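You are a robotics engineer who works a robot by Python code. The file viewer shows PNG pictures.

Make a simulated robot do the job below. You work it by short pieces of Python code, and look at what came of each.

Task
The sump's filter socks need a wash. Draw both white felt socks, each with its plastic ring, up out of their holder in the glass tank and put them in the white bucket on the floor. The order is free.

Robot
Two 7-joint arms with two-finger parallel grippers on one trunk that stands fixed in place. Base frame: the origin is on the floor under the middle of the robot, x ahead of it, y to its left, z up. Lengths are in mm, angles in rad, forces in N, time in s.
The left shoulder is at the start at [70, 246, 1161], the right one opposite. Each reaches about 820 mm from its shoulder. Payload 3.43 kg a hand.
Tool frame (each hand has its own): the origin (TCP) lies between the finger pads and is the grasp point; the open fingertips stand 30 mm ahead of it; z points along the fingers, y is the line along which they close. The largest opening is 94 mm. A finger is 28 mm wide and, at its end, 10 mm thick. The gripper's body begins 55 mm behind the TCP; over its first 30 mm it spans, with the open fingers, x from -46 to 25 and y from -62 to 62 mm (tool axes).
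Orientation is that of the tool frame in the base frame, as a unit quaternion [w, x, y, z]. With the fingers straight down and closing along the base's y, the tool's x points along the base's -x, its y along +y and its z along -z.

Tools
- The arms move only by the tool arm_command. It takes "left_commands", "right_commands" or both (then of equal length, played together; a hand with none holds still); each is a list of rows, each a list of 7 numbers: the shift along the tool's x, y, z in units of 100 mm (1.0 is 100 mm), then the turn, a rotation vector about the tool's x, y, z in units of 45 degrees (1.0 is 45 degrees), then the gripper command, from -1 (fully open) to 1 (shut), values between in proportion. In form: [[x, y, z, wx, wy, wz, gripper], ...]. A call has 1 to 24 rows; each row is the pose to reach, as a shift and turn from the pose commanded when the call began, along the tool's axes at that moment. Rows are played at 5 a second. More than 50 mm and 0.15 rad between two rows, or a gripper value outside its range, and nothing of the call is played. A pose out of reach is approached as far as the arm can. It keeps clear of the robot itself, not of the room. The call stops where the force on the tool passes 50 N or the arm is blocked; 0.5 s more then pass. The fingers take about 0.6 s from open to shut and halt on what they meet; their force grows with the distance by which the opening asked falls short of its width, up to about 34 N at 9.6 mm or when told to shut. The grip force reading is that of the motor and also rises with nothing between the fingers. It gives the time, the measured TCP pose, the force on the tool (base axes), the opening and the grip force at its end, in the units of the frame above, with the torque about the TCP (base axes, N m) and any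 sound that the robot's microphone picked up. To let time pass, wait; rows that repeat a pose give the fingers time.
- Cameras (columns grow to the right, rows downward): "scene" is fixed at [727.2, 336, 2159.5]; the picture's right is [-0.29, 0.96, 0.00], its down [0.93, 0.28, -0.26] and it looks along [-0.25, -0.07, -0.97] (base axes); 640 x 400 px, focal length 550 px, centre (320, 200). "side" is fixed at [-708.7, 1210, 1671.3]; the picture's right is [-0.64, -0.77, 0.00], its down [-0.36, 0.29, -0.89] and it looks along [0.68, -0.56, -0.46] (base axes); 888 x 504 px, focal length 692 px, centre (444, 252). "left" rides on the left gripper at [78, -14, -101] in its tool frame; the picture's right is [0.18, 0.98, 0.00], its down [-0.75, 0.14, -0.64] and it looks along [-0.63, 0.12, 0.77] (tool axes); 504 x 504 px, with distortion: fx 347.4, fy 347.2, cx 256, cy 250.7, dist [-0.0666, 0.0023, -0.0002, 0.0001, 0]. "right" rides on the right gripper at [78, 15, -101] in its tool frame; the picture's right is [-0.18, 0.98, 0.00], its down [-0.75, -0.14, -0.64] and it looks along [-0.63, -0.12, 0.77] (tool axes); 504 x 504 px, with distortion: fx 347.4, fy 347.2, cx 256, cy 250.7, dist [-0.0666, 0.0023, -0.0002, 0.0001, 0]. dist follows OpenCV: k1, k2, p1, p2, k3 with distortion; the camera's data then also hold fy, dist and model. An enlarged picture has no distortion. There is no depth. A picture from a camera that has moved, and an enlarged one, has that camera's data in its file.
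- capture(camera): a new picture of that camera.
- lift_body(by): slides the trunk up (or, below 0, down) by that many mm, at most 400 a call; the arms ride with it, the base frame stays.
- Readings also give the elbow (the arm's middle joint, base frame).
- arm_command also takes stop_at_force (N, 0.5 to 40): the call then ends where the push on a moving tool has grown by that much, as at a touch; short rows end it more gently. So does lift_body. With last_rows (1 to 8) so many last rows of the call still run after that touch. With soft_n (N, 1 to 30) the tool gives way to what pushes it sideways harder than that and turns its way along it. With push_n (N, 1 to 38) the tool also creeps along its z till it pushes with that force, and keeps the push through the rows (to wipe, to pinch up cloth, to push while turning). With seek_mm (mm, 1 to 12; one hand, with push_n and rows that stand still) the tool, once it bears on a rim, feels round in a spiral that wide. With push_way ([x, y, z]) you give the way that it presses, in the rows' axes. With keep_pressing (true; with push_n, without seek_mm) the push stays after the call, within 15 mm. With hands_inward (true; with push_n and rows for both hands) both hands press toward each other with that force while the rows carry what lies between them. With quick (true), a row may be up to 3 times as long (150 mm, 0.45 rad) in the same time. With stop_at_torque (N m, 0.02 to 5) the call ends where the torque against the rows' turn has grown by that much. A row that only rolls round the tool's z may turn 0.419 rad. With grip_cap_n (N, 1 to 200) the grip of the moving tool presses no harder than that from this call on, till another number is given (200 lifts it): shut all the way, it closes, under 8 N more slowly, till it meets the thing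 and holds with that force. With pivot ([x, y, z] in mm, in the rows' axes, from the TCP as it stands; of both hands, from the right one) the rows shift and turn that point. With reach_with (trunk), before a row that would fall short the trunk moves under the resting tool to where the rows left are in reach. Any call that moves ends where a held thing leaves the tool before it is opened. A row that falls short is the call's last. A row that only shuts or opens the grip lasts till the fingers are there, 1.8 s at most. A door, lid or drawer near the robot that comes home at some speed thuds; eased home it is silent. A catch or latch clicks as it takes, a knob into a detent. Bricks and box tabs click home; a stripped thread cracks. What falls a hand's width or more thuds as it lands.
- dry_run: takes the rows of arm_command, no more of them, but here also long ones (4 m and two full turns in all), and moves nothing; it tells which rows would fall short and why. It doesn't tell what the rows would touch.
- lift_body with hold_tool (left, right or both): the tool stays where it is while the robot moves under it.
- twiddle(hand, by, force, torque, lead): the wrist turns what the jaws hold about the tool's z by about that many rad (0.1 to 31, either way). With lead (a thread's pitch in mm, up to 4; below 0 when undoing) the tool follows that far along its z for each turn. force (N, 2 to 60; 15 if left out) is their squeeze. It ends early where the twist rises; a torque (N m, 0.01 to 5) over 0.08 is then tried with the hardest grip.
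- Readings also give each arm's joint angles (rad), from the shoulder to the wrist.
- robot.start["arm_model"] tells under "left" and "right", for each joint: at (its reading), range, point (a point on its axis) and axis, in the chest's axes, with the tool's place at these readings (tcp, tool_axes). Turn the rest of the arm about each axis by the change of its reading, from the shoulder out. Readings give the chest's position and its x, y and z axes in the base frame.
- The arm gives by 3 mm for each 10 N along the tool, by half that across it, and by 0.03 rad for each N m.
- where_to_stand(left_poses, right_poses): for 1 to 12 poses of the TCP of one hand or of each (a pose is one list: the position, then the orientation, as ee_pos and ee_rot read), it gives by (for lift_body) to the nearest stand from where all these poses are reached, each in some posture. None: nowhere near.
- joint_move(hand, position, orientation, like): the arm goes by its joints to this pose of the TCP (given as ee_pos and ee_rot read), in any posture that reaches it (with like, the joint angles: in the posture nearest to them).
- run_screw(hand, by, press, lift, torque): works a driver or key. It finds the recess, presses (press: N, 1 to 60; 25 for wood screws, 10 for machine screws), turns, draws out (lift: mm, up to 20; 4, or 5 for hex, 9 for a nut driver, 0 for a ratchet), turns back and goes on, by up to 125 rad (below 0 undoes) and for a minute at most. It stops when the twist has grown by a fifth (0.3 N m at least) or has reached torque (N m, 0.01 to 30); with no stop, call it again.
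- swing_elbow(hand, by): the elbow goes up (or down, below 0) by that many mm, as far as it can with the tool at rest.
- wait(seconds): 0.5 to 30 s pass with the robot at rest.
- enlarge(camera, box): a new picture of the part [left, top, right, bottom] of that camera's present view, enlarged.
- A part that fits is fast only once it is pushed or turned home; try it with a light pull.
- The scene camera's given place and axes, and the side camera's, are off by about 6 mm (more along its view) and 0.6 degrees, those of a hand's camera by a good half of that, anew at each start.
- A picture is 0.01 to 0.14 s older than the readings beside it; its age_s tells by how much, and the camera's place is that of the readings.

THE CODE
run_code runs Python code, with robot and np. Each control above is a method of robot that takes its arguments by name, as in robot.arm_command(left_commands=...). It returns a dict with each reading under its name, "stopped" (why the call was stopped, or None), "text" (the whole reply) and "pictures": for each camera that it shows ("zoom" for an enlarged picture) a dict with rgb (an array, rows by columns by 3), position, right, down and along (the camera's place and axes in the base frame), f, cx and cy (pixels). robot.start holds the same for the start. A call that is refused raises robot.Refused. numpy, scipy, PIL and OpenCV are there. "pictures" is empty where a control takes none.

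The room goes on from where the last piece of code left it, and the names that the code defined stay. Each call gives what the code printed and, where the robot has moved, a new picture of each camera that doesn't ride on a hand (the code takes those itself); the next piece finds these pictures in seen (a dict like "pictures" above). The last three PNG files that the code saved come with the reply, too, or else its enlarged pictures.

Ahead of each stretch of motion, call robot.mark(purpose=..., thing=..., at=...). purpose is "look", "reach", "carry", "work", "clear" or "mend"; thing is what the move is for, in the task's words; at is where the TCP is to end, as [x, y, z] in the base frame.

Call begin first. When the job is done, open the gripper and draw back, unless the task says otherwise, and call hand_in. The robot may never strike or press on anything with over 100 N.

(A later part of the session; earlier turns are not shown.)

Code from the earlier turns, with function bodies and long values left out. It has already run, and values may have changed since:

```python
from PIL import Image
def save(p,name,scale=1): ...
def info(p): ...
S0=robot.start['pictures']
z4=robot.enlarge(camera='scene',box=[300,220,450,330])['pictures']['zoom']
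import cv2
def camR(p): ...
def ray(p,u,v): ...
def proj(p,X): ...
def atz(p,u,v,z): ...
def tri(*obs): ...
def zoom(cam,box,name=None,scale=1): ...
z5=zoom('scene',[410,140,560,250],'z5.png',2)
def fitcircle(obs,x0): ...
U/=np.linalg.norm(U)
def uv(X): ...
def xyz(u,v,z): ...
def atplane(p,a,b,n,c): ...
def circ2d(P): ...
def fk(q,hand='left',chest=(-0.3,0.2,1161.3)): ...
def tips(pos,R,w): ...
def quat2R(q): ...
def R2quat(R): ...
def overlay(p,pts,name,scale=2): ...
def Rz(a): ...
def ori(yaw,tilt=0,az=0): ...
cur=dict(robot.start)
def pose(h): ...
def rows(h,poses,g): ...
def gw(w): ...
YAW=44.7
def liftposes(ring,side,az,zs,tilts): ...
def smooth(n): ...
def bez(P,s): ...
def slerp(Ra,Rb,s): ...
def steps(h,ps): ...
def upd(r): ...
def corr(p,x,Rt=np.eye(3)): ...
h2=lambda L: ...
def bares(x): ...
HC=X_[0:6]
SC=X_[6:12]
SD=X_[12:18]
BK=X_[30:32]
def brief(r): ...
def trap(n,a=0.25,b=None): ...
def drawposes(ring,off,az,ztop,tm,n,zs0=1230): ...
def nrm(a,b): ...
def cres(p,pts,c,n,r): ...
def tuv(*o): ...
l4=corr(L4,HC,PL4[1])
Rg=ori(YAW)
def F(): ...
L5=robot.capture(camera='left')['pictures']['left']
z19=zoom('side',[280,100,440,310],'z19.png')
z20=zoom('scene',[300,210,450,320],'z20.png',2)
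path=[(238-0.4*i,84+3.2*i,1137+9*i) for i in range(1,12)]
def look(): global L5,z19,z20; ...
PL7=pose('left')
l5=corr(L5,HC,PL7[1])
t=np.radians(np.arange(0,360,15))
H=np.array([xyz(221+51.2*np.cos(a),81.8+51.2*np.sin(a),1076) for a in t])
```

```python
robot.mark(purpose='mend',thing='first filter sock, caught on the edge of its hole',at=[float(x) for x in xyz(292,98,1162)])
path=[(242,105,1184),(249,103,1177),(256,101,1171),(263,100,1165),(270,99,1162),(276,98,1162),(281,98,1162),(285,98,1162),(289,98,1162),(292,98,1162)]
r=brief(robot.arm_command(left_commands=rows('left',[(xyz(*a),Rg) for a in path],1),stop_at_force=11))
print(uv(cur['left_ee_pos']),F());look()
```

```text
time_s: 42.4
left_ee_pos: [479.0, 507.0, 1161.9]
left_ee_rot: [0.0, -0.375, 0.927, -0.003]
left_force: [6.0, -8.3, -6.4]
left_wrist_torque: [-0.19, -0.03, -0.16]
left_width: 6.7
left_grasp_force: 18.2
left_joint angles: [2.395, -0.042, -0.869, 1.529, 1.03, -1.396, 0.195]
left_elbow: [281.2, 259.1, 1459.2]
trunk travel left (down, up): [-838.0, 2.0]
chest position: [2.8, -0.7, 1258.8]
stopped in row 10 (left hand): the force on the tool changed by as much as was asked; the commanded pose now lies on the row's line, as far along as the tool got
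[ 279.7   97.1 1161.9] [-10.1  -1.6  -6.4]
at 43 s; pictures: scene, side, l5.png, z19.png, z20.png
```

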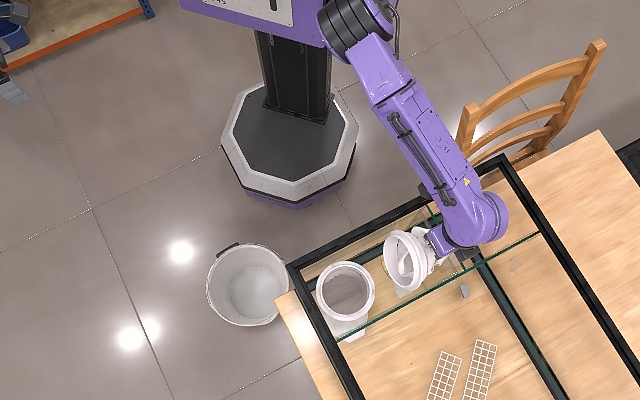

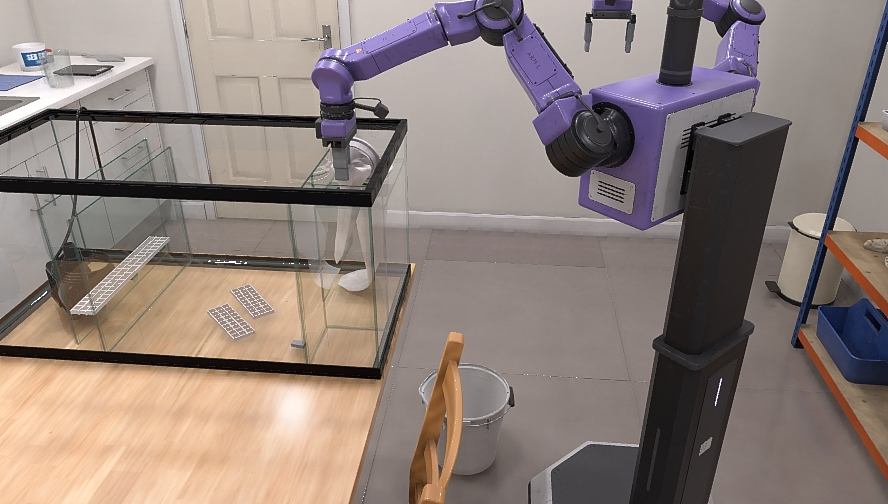

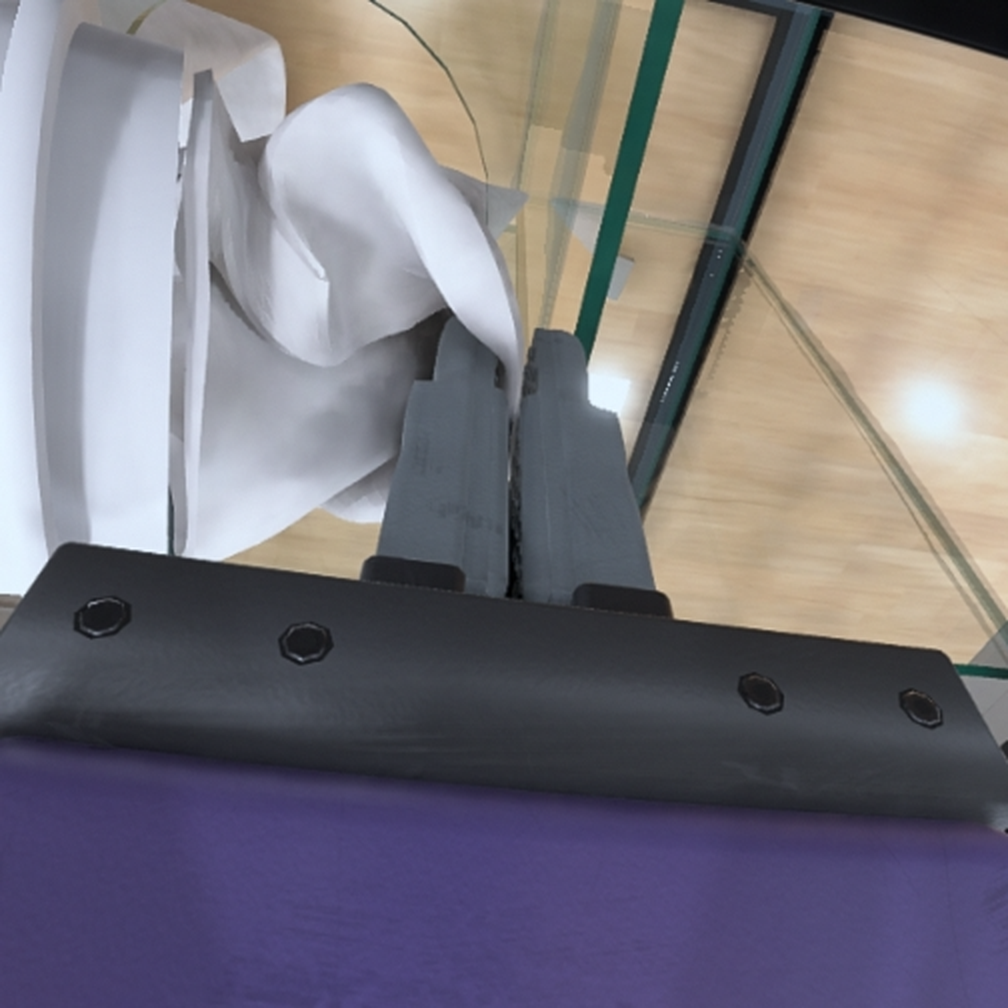

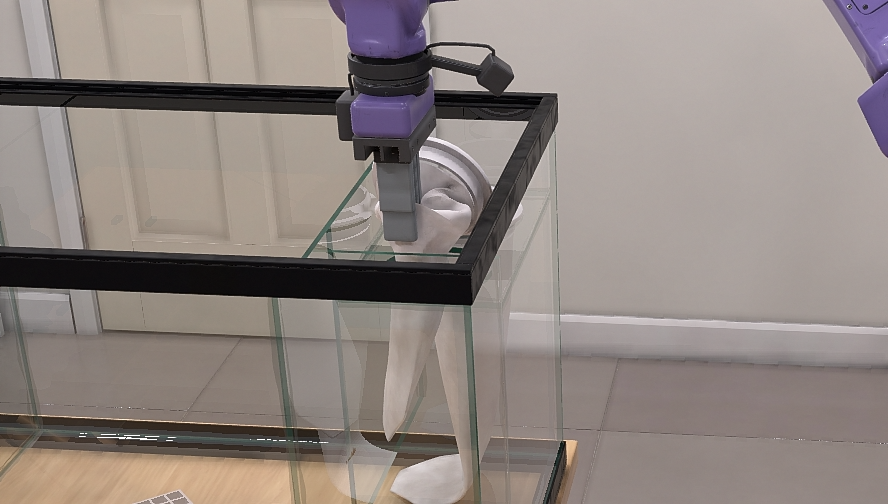

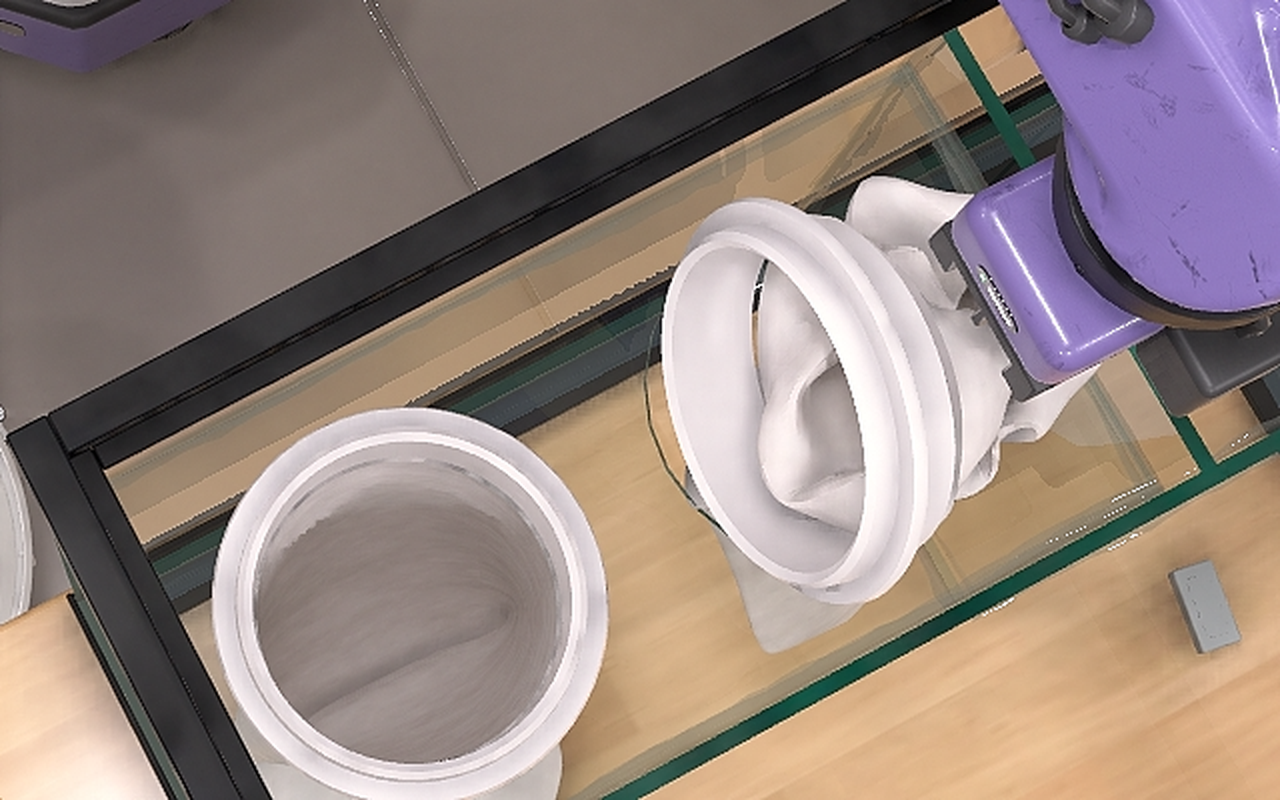

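```python
X=atz(corr(z20,SC),692/2,500/2,1074);print(uv(X))
q=proj(corr(S0['scene'],SC),X)[0];print(q)
z23=zoom('scene',[int(q[0]-35),int(q[1]-25),int(q[0]+45),int(q[1]+25)],'z23.png',2);print(info(z23))
```

```text
[ 172.4   94.1 1074. ]
[387.81617854 274.99416401]
{'position': [727.2, 336.0, 2159.5], 'right': [-0.2876, 0.9578, 0.0], 'down': [0.9258, 0.278, -0.256], 'along': [-0.2452, -0.0736, -0.9667], 'f': 4396.0, 'cx': -256.0, 'cy': -392.0, 'age_s': 0.055}
at 43 s; pictures: z23.png
```

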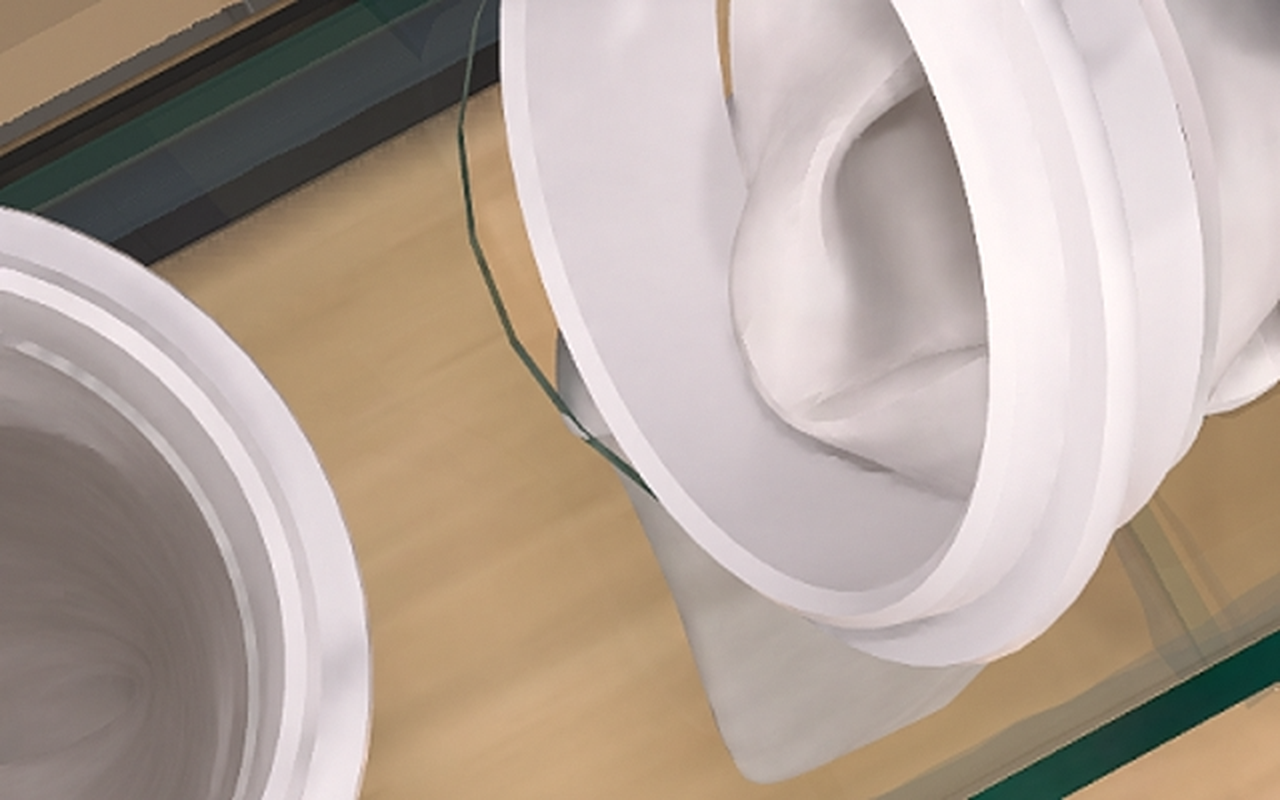

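```python
robot.mark(purpose='mend',thing='first filter sock, caught on the edge of its hole',at=[float(x) for x in xyz(308,92,1176)])
u0=uv(cur['left_ee_pos'])
path=[u0+np.array([4,-0.7,2])*i for i in range(1,8)]
r=brief(robot.arm_command(left_commands=rows('left',[(xyz(*a),pose('left')[1]) for a in path],1),stop_at_force=10))
print(uv(cur['left_ee_pos']),F());look()
```

```text
time_s: 44.2
left_ee_pos: [474.7, 508.5, 1162.3]
left_ee_rot: [-0.002, -0.373, 0.928, -0.009]
left_force: [8.8, -10.0, -7.7]
left_wrist_torque: [-0.3, -0.1, -0.21]
left_width: 6.7
left_grasp_force: 18.9
left_joint angles: [2.41, -0.028, -0.867, 1.534, 1.021, -1.401, 0.185]
left_elbow: [280.5, 259.5, 1462.6]
trunk travel left (down, up): [-838.0, 2.0]
chest position: [2.9, -1.2, 1257.6]
stopped in row 5 (left hand): the force on the tool changed by as much as was asked; the commanded pose now lies on the row's line, as far along as the tool got
[ 283.8   95.1 1162.3] [-13.3  -0.8  -7.7]
at 44 s; pictures: scene, side, l5.png, z19.png, z20.png
```

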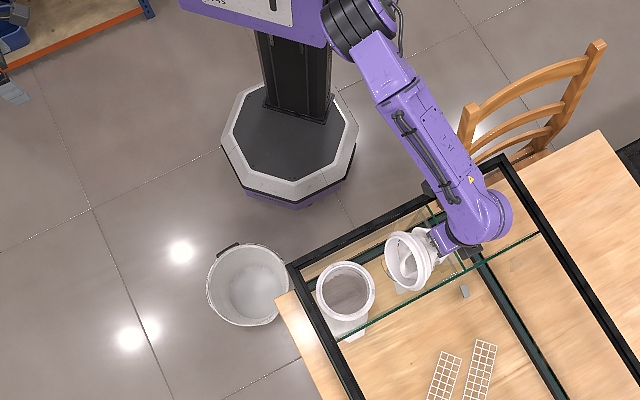

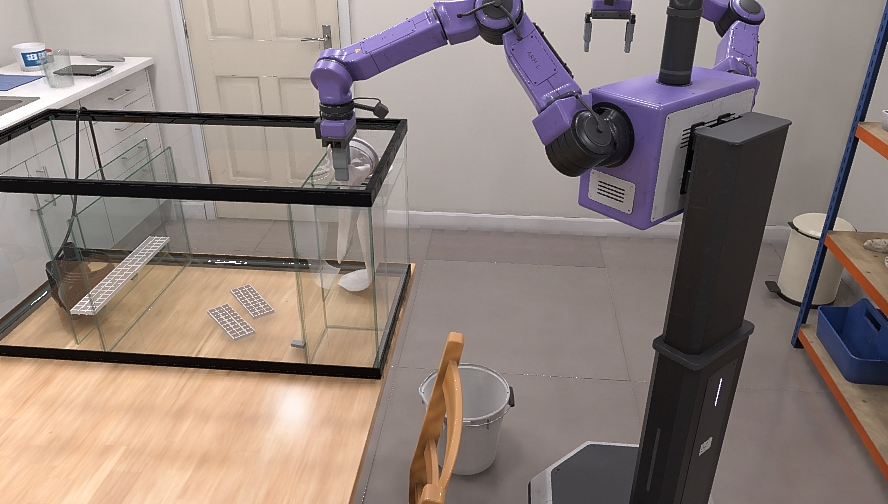

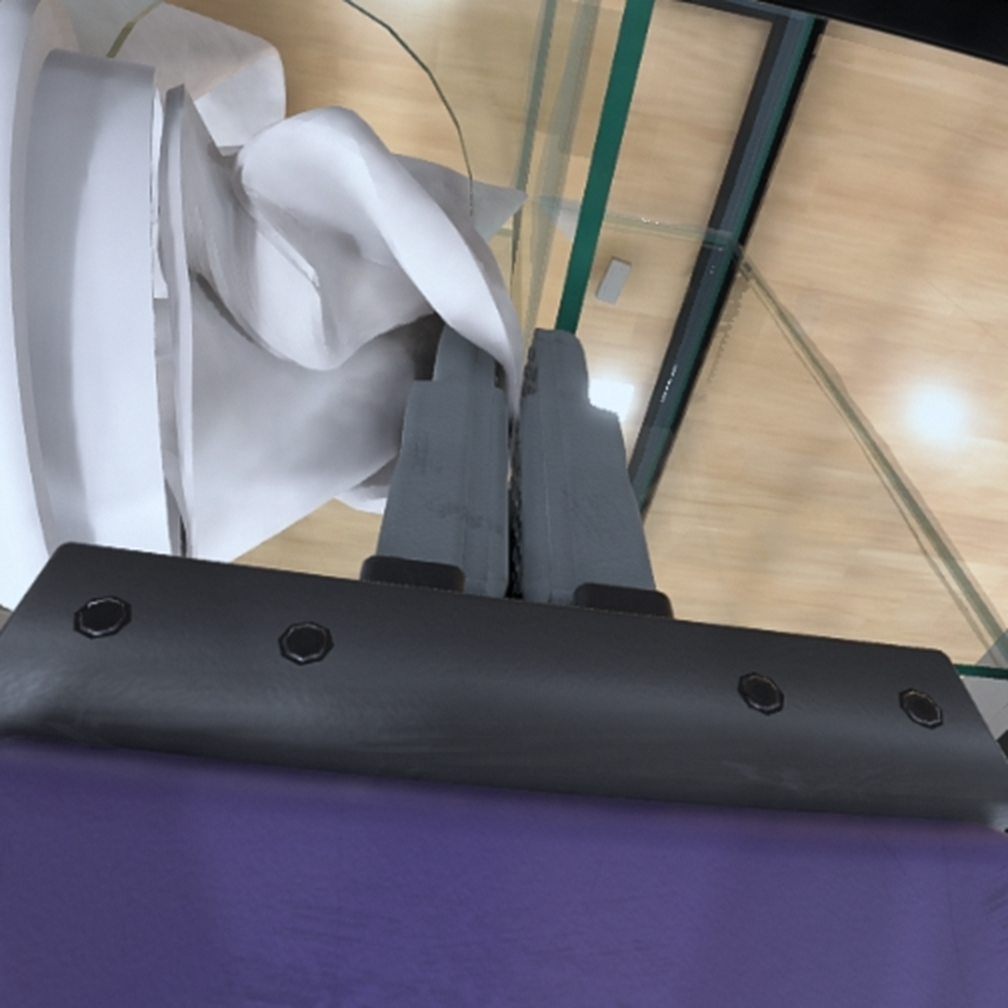

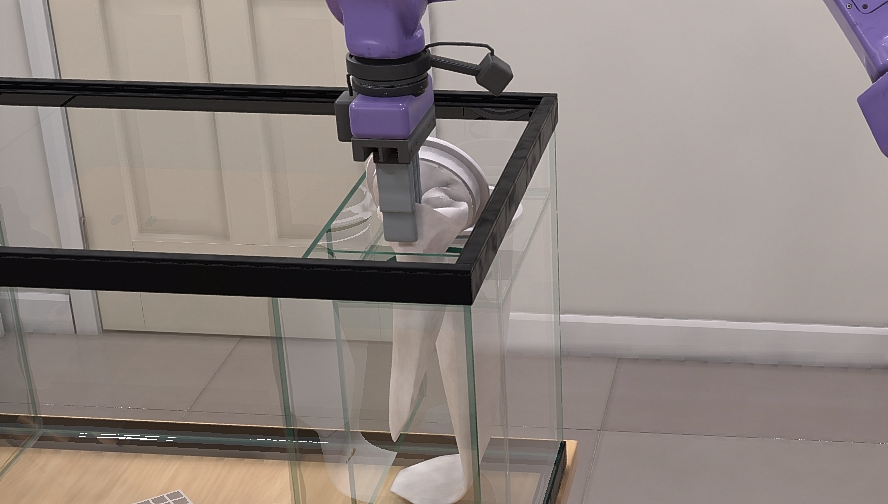

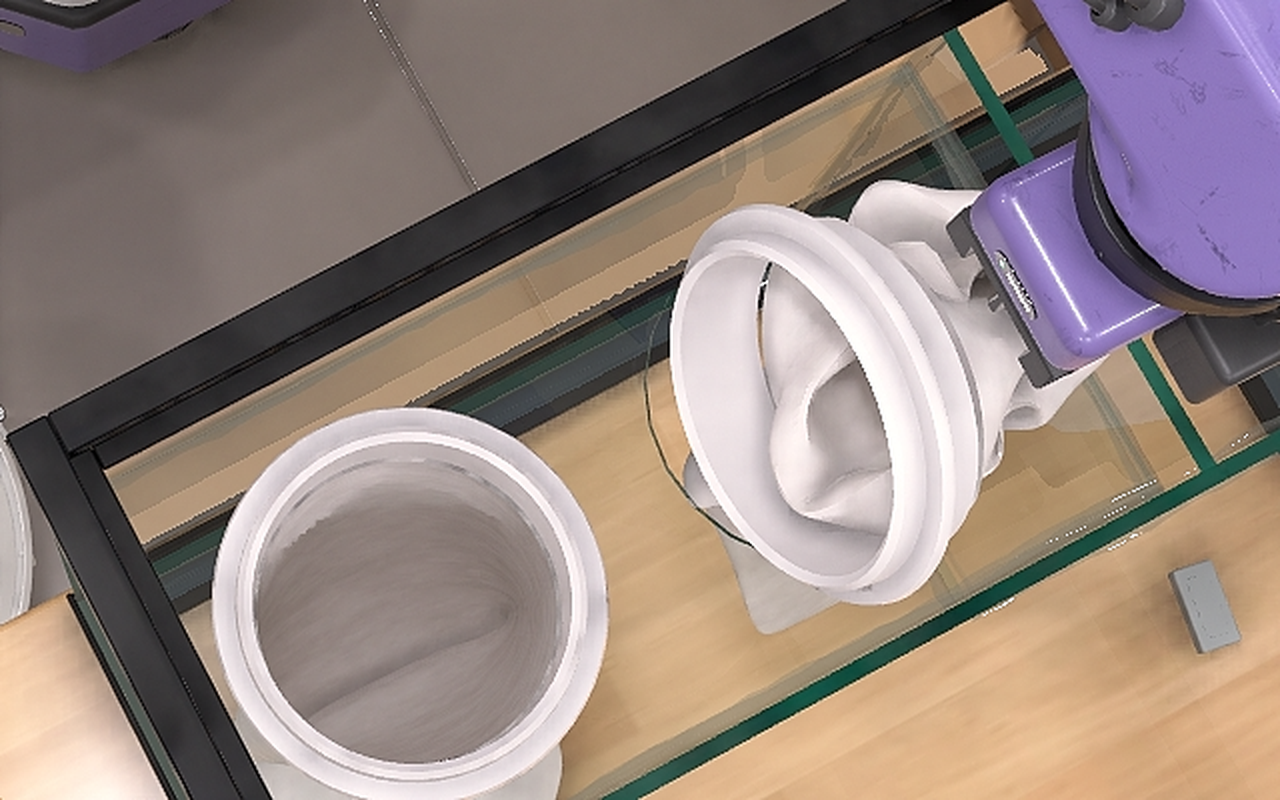

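```python
BOX=[352,249,432,299]
z24=zoom('scene',BOX)
def crop(z): return cv2.resize(np.asarray(z['rgb']).astype(np.uint8)[140:290,220:370],None,fx=4,fy=4,interpolation=cv2.INTER_CUBIC)
Image.fromarray(np.hstack([crop(z23),crop(z24)])).save('cmp.png')
z25=zoom('side',[315,150,395,215],'z25.png')
```

```text
at 44 s; pictures: cmp.png, z25.png
```

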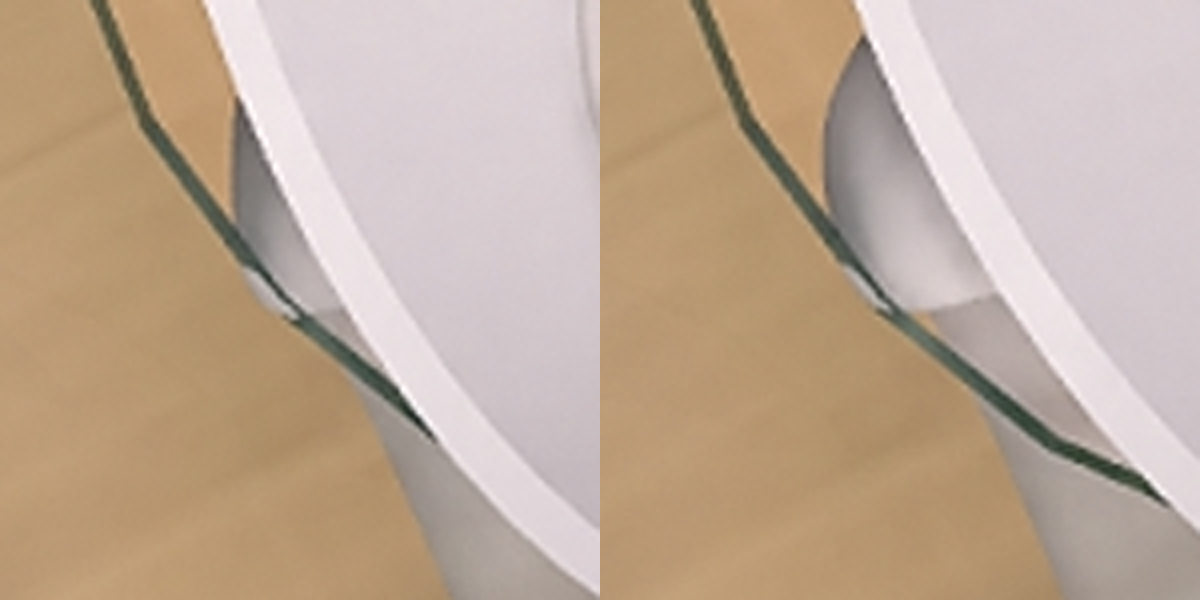

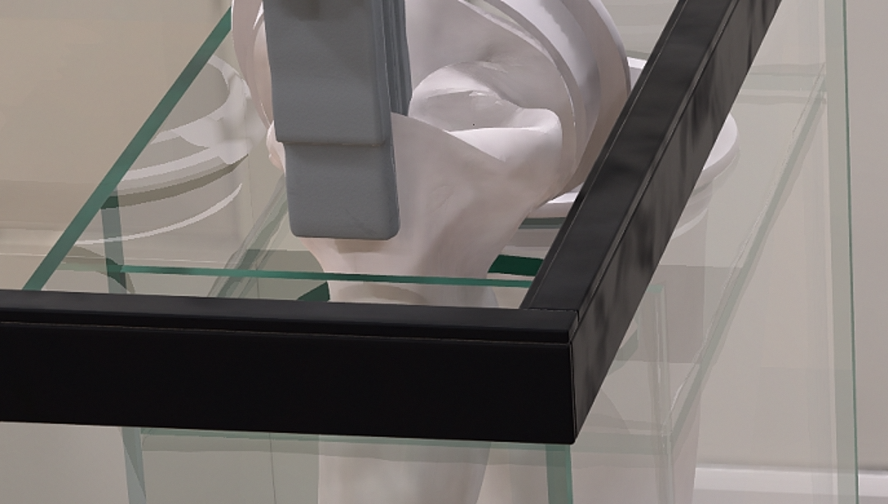

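```python
SN=np.array([170,95,1074.])
def arc(a,r,v=95): return (SN[0]+r*np.cos(np.radians(a)),v,SN[2]+30+r*np.sin(np.radians(a)))
robot.mark(purpose='mend',thing='first filter sock, caught on the edge of its hole',at=[float(x) for x in xyz(*arc(100,140))])
path=[arc(a,r_) for a,r_ in [(31,120),(38,114),(47,110),(57,108),(67,108),(77,108),(86,108),(93,108),(98,108),(100,109)]]
r=brief(robot.arm_command(left_commands=rows('left',[(xyz(*a),Rg) for a in path],1)))
print(uv(cur['left_ee_pos']),F())
path=[arc(100,r_) for r_ in (114,119,124,128,132,136,140,144)]
r=brief(robot.arm_command(left_commands=rows('left',[(xyz(*a),Rg) for a in path],1),stop_at_force=float(max(4,21-np.linalg.norm(F())))))
print(uv(cur['left_ee_pos']),F());look()
```

```text
time_s: 47.3
left_ee_pos: [565.4, 419.1, 1213.0]
left_ee_rot: [0.0, -0.386, 0.923, 0.011]
left_force: [-0.8, 1.4, -4.1]
left_wrist_torque: [-0.01, 0.05, 0.03]
left_width: 6.6
left_grasp_force: 17.7
left_joint angles: [2.349, -0.141, -0.754, 1.237, 1.072, -1.628, 0.634]
left_elbow: [291.5, 227.5, 1446.1]
trunk travel left (down, up): [-838.0, 2.0]
chest position: [1.7, 0.6, 1257.7]
[ 156.4   96.8 1213. ] [ 1.6  0.4 -4.1]
time_s: 50.4
left_ee_pos: [570.9, 408.4, 1245.7]
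left_ee_rot: [0.004, -0.382, 0.924, 0.002]
left_force: [0.7, 0.4, -1.0]
left_wrist_torque: [0.0, 0.04, 0.0]
left_width: 6.6
left_grasp_force: 17.8
left_joint angles: [2.386, -0.119, -0.728, 1.161, 1.077, -1.721, 0.712]
left_elbow: [284.9, 230.5, 1452.0]
trunk travel left (down, up): [-838.0, 2.0]
chest position: [1.4, 0.2, 1257.8]
[ 145.    93.2 1245.7] [-0.2  0.8 -1. ]
at 50 s; pictures: scene, side, l5.png, z19.png, z20.png
```

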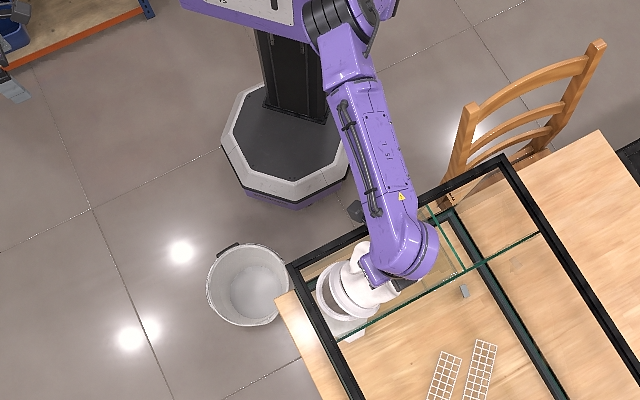

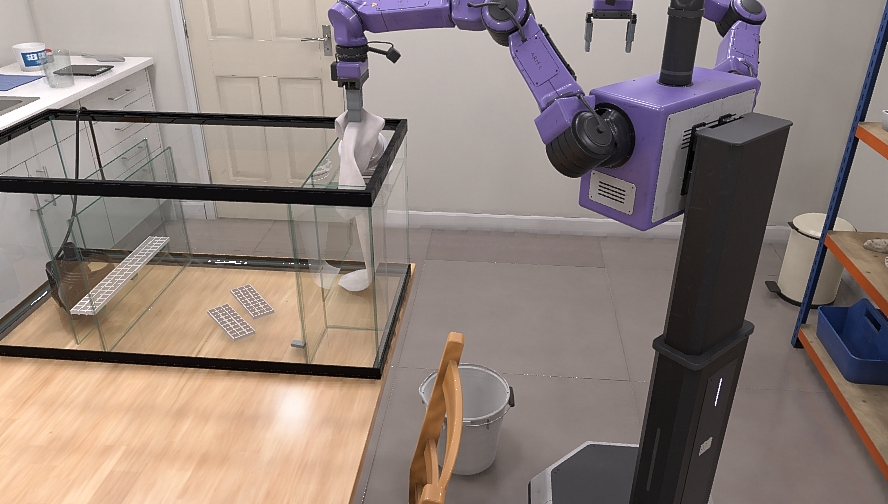

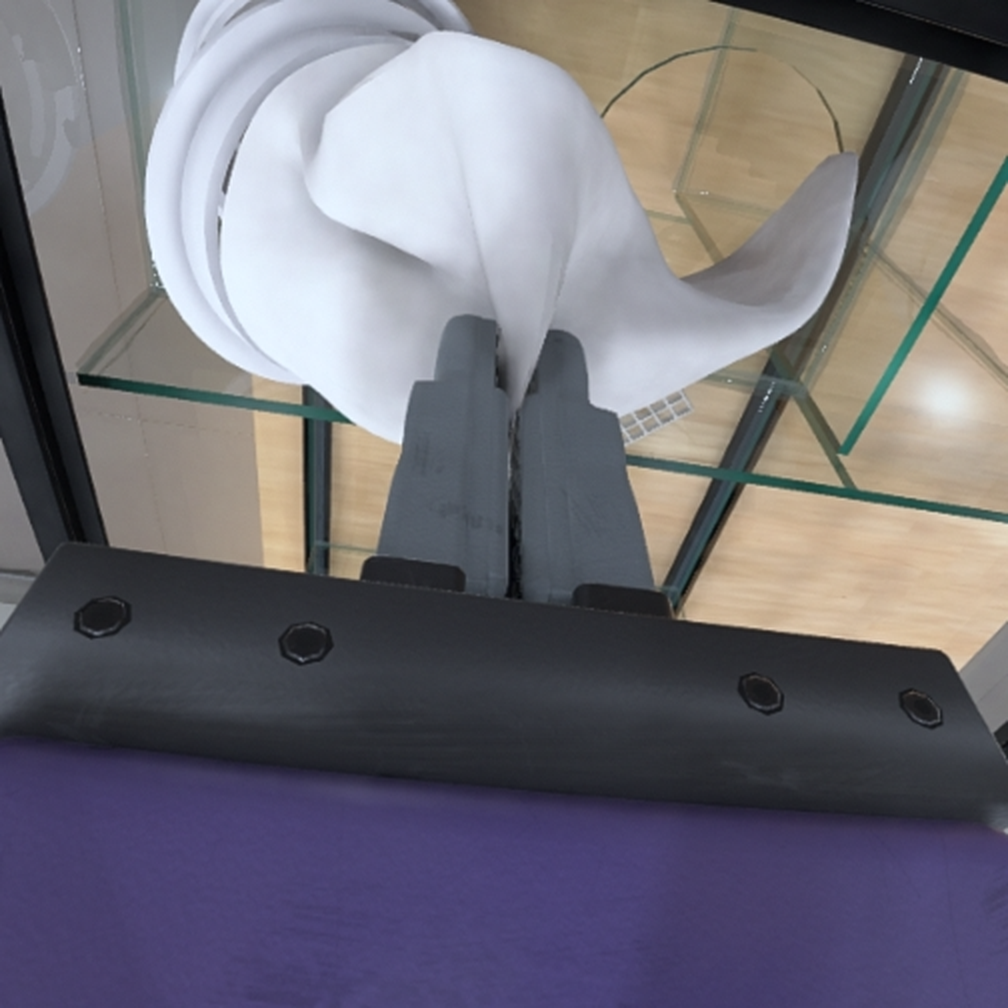

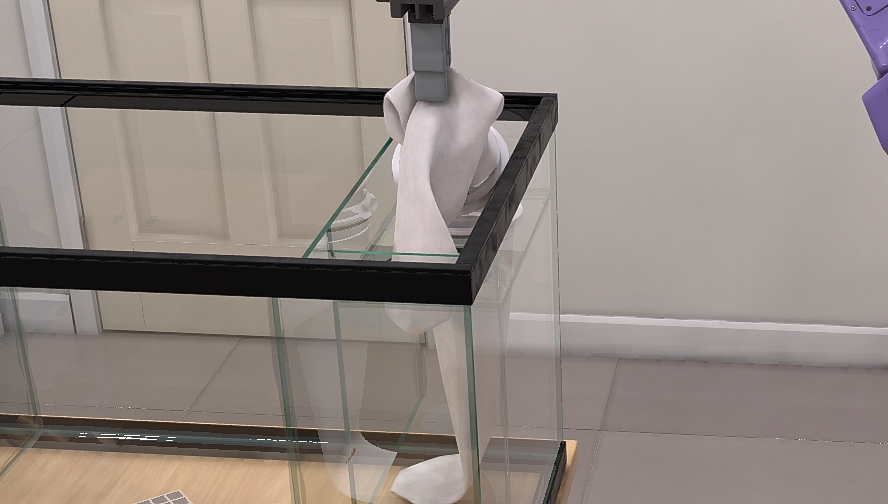

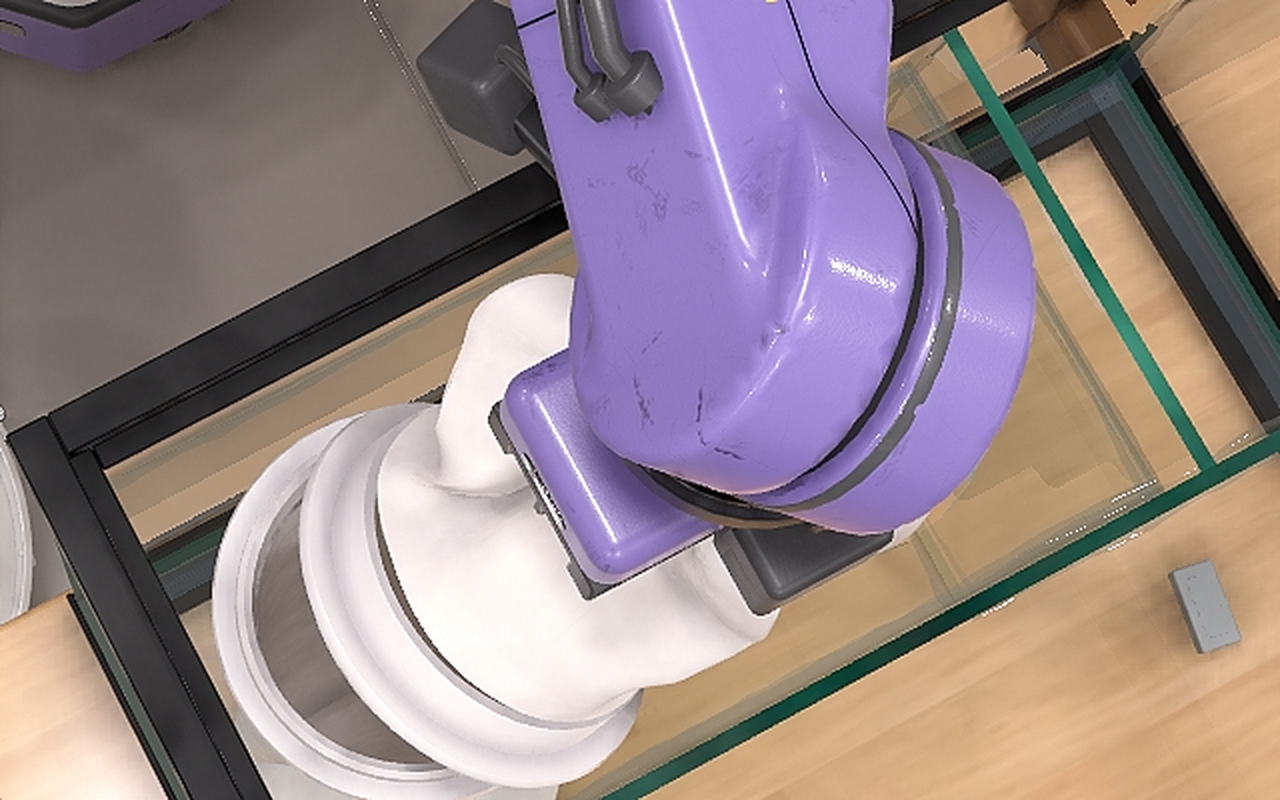

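```python
robot.mark(purpose='work',thing='first filter sock, drawn up out of its holder',at=[float(x) for x in xyz(165,88,1365)])
u0=uv(cur['left_ee_pos'])
path=[u0+(np.array([165,88,1365])-u0)*i/12 for i in range(1,13)]
r=brief(robot.arm_command(left_commands=rows('left',[(xyz(*a),Rg) for a in path],1),stop_at_force=10))
print(uv(cur['left_ee_pos']),F())
L5=robot.capture(camera='left')['pictures']['left'];save(L5,'l5.png',2)
z19=zoom('side',[280,30,440,240],'z19.png')
```

```text
time_s: 56.0
left_ee_pos: [554.9, 418.3, 1365.8]
left_ee_rot: [0.001, -0.378, 0.926, 0.0]
left_force: [0.5, 0.3, -0.4]
left_wrist_torque: [0.02, 0.03, 0.0]
left_width: 6.6
left_grasp_force: 17.7
left_joint angles: [2.485, 0.019, -0.682, 0.843, 1.143, -2.161, 1.016]
left_elbow: [266.1, 273.0, 1471.3]
trunk travel left (down, up): [-838.0, 2.0]
chest position: [1.2, 0.1, 1257.3]
[ 163.2   88.8 1365.8] [-0.1  0.6 -0.4]
at 56 s; pictures: scene, side, l5.png, z19.png
```

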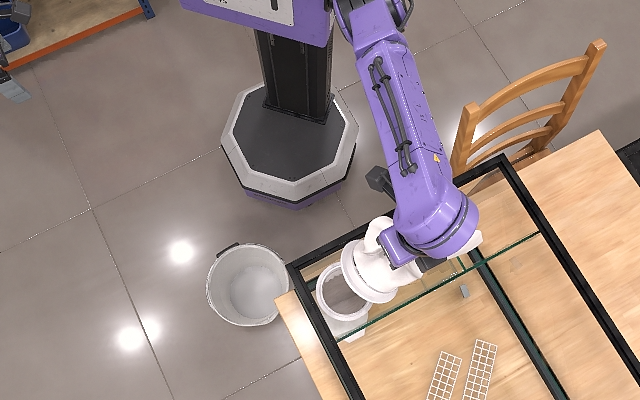

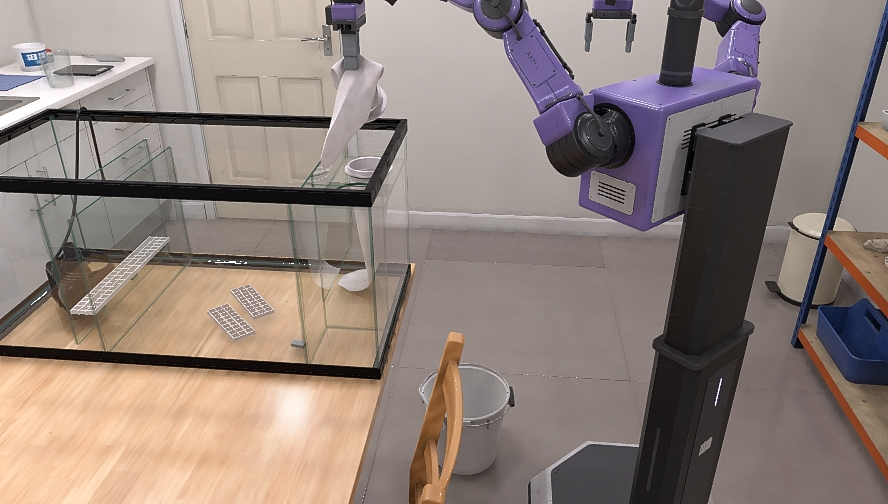

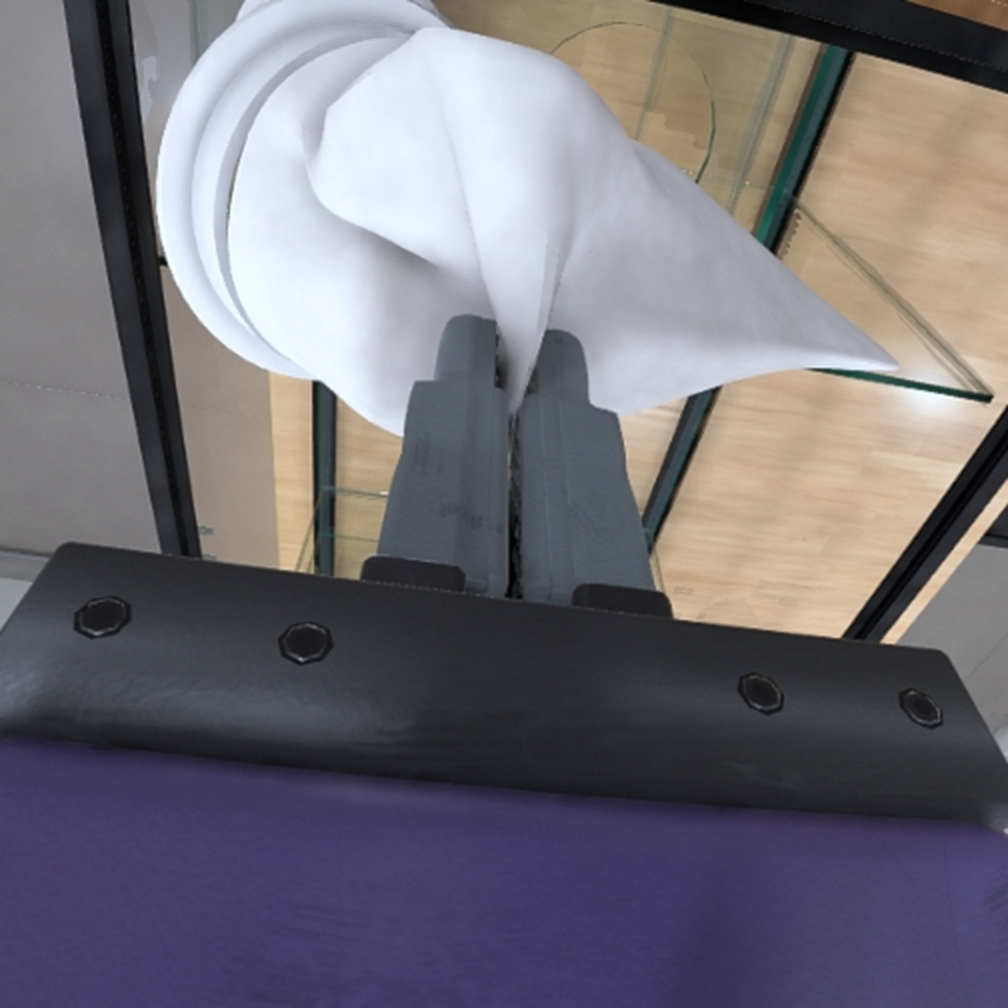

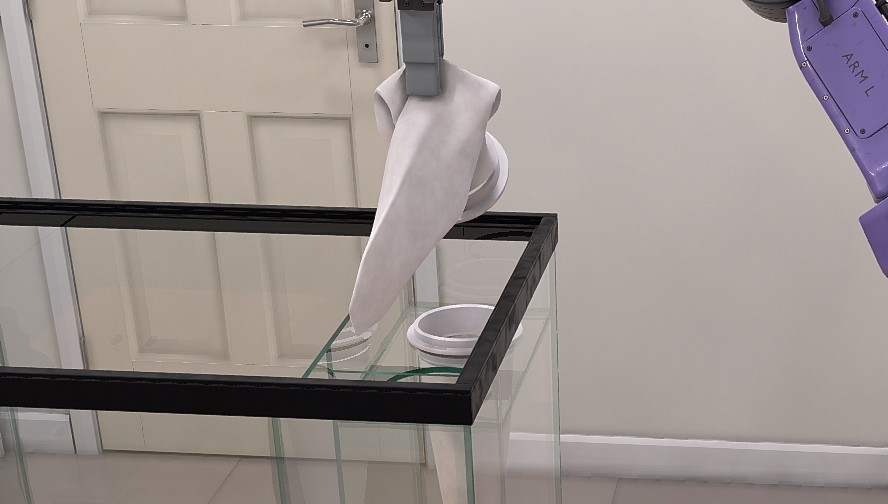

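```python
PL8=pose('left');l5=corr(L5,HC,PL8[1]);sS=corr(S0['scene'],SC)
tip,e=tri((l5,897/2,365/2),(corr(z19,SD),350,312),(sS,483,238));print(uv(tip),e,PL8[1].T@(tip-PL8[0]))
z26=zoom('scene',[320,190,510,320],'z26.png',2)
rg,e=tri((l5,157/2,200/2),(sS,342,268));print(uv(rg),e,PL8[1].T@(rg-PL8[0]))
print([uv(atplane(corr(z19,SD),356,334,U,u)) for u in (200,240,280,320)])
print([uv(atplane(corr(z19,SD),470,220,U,u)) for u in (100,140)])
print(uv([*BK,264]))
```

```text
[ 340.1  123.9 1196.2] [7.7, 2.7, 7.5] [-34.0731421  177.12608238 169.52956063]
[  77.9   69.  1304.6] [5.5, 5.5] [ 19.5307425  -85.36412455  61.22847652]
[array([ 200. ,  162. , 1119.4]), array([ 240. ,  150.3, 1135. ]), array([ 280. ,  138.7, 1150.6]), array([ 320. ,  127. , 1166.2])]
[array([ 100. ,   70.3, 1200.4]), array([ 140. ,   61.8, 1212.8])]
[-124.5 -142.6  264. ]
at 56 s; pictures: z26.png
```

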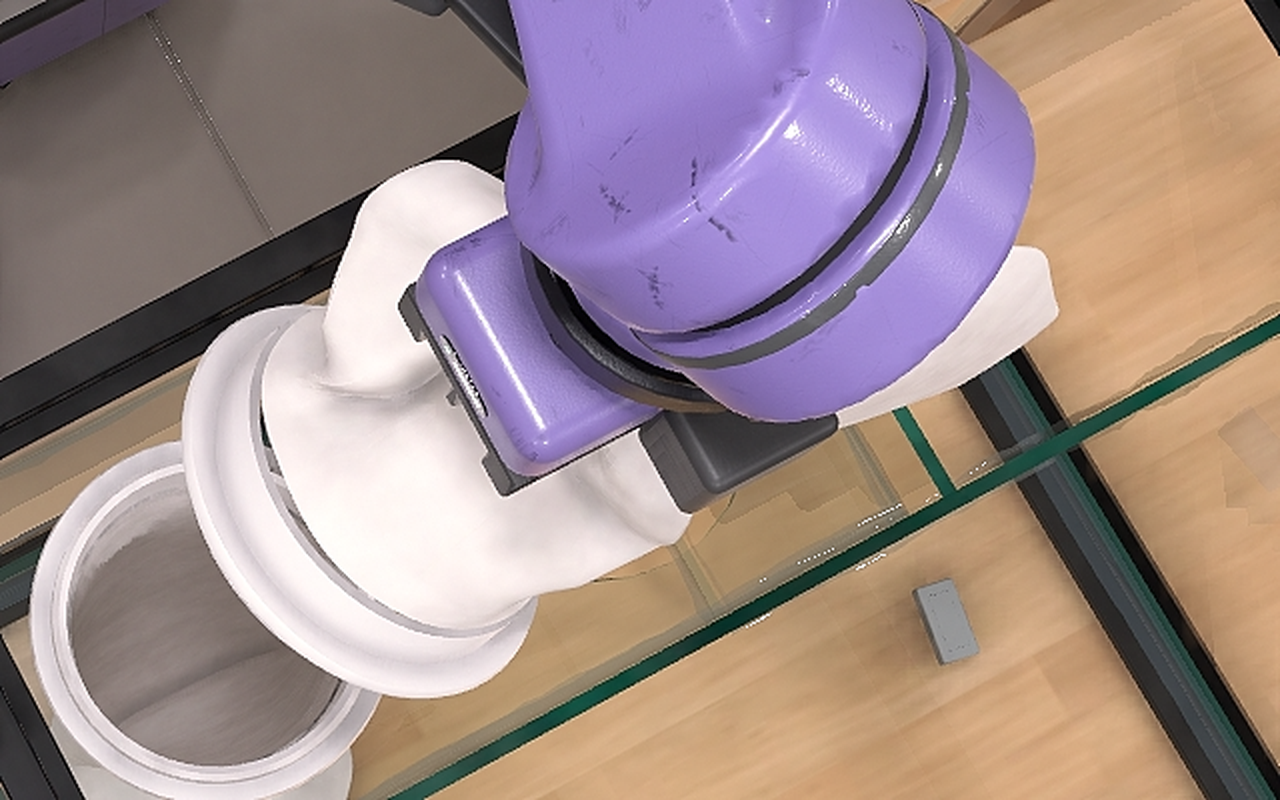

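```python
from scipy.interpolate import CubicSpline,PchipInterpolator
def spline(way,n,a=.25,b=None):
    W=np.array(way,float);d=np.r_[0,np.cumsum(np.linalg.norm(np.diff(W[:,:3],axis=0),axis=1))]
    cs=PchipInterpolator(d,W);tt=np.linspace(0,d[-1],600);Q=cs(tt)
    L=np.r_[0,np.cumsum(np.linalg.norm(np.diff(Q[:,:3],axis=0),axis=1))]
    out=[cs(np.interp(s*L[-1],L,tt)) for s in trap(n,a,b)]
    return [(q[:3],ori(*q[3:6])) for q in out]
OUT=np.array([np.cos(np.radians(-20)),np.sin(np.radians(-20))])
B1=BK-10*OUT
p0,_=pose('left')
way=[[*p0,YAW,0,15],[*xyz(150,70,1445),47,14,12],[*xyz(95,10,1475),52,20,5],[*xyz(0,-85,1465),60,22,-8],[*xyz(-85,-140,1370),66,24,-17],[*B1,1200,68,25,-20],[*B1,1060,68,25,-20]]
ps=spline(way,24,.18)
print(steps('left',ps));print([uv(p).round().tolist() for p,R in ps])
t=robot.dry_run(left_commands=rows('left',ps,1))['text'];print(t)
t2=robot.dry_run(left_commands=rows('left',ps[1::2]+[(np.r_[B1,z],ps[-1][1]) for z in (950,850,780,725)],1))['text'];print(t2)
if t.startswith('every') and t2.startswith('every') and steps('left',ps)[0]<49:
    robot.mark(purpose='carry',thing='first filter sock, to the white bucket',at=[float(B1[0]),float(B1[1]),205.])
    r=brief(robot.arm_command(left_commands=rows('left',ps,1)));print(uv(cur['left_elbow']))
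    L5=robot.capture(camera='left')['pictures']['left'];save(L5,'l5.png',2)
```

```text
(np.float64(38.8), 0.093)
[[163.0, 89.0, 1370.0], [163.0, 88.0, 1384.0], [161.0, 84.0, 1406.0], [154.0, 75.0, 1435.0], [136.0, 53.0, 1460.0], [111.0, 26.0, 1472.0], [84.0, -1.0, 1475.0], [56.0, -29.0, 1473.0], [29.0, -56.0, 1470.0], [2.0, -83.0, 1465.0], [-26.0, -106.0, 1451.0], [-51.0, -122.0, 1426.0], [-72.0, -134.0, 1396.0], [-88.0, -141.0, 1362.0], [-98.0, -144.0, 1324.0], [-106.0, -146.0, 1286.0], [-112.0, -146.0, 1248.0], [-115.0, -147.0, 1210.0], [-116.0, -147.0, 1171.0], [-116.0, -147.0, 1132.0], [-116.0, -147.0, 1100.0], [-116.0, -147.0, 1078.0], [-116.0, -147.0, 1064.0], [-116.0, -147.0, 1060.0]]
every row is in reach
every row is in reach
time_s: 61.4
left_ee_pos: [583.1, 54.3, 1061.3]
left_ee_rot: [0.125, -0.547, 0.809, -0.176]
left_force: [0.9, 0.2, -0.8]
left_wrist_torque: [0.02, 0.04, 0.0]
left_width: 6.6
left_grasp_force: 17.4
left_joint angles: [2.459, -0.269, 0.246, 1.653, 0.218, -0.38, 1.55]
left_elbow: [268.1, 162.2, 1455.3]
trunk travel left (down, up): [-838.0, 2.0]
chest position: [0.4, 0.6, 1257.8]
[ 182.6 -295.3 1455.3]
at 62 s; pictures: scene, side, l5.png
```

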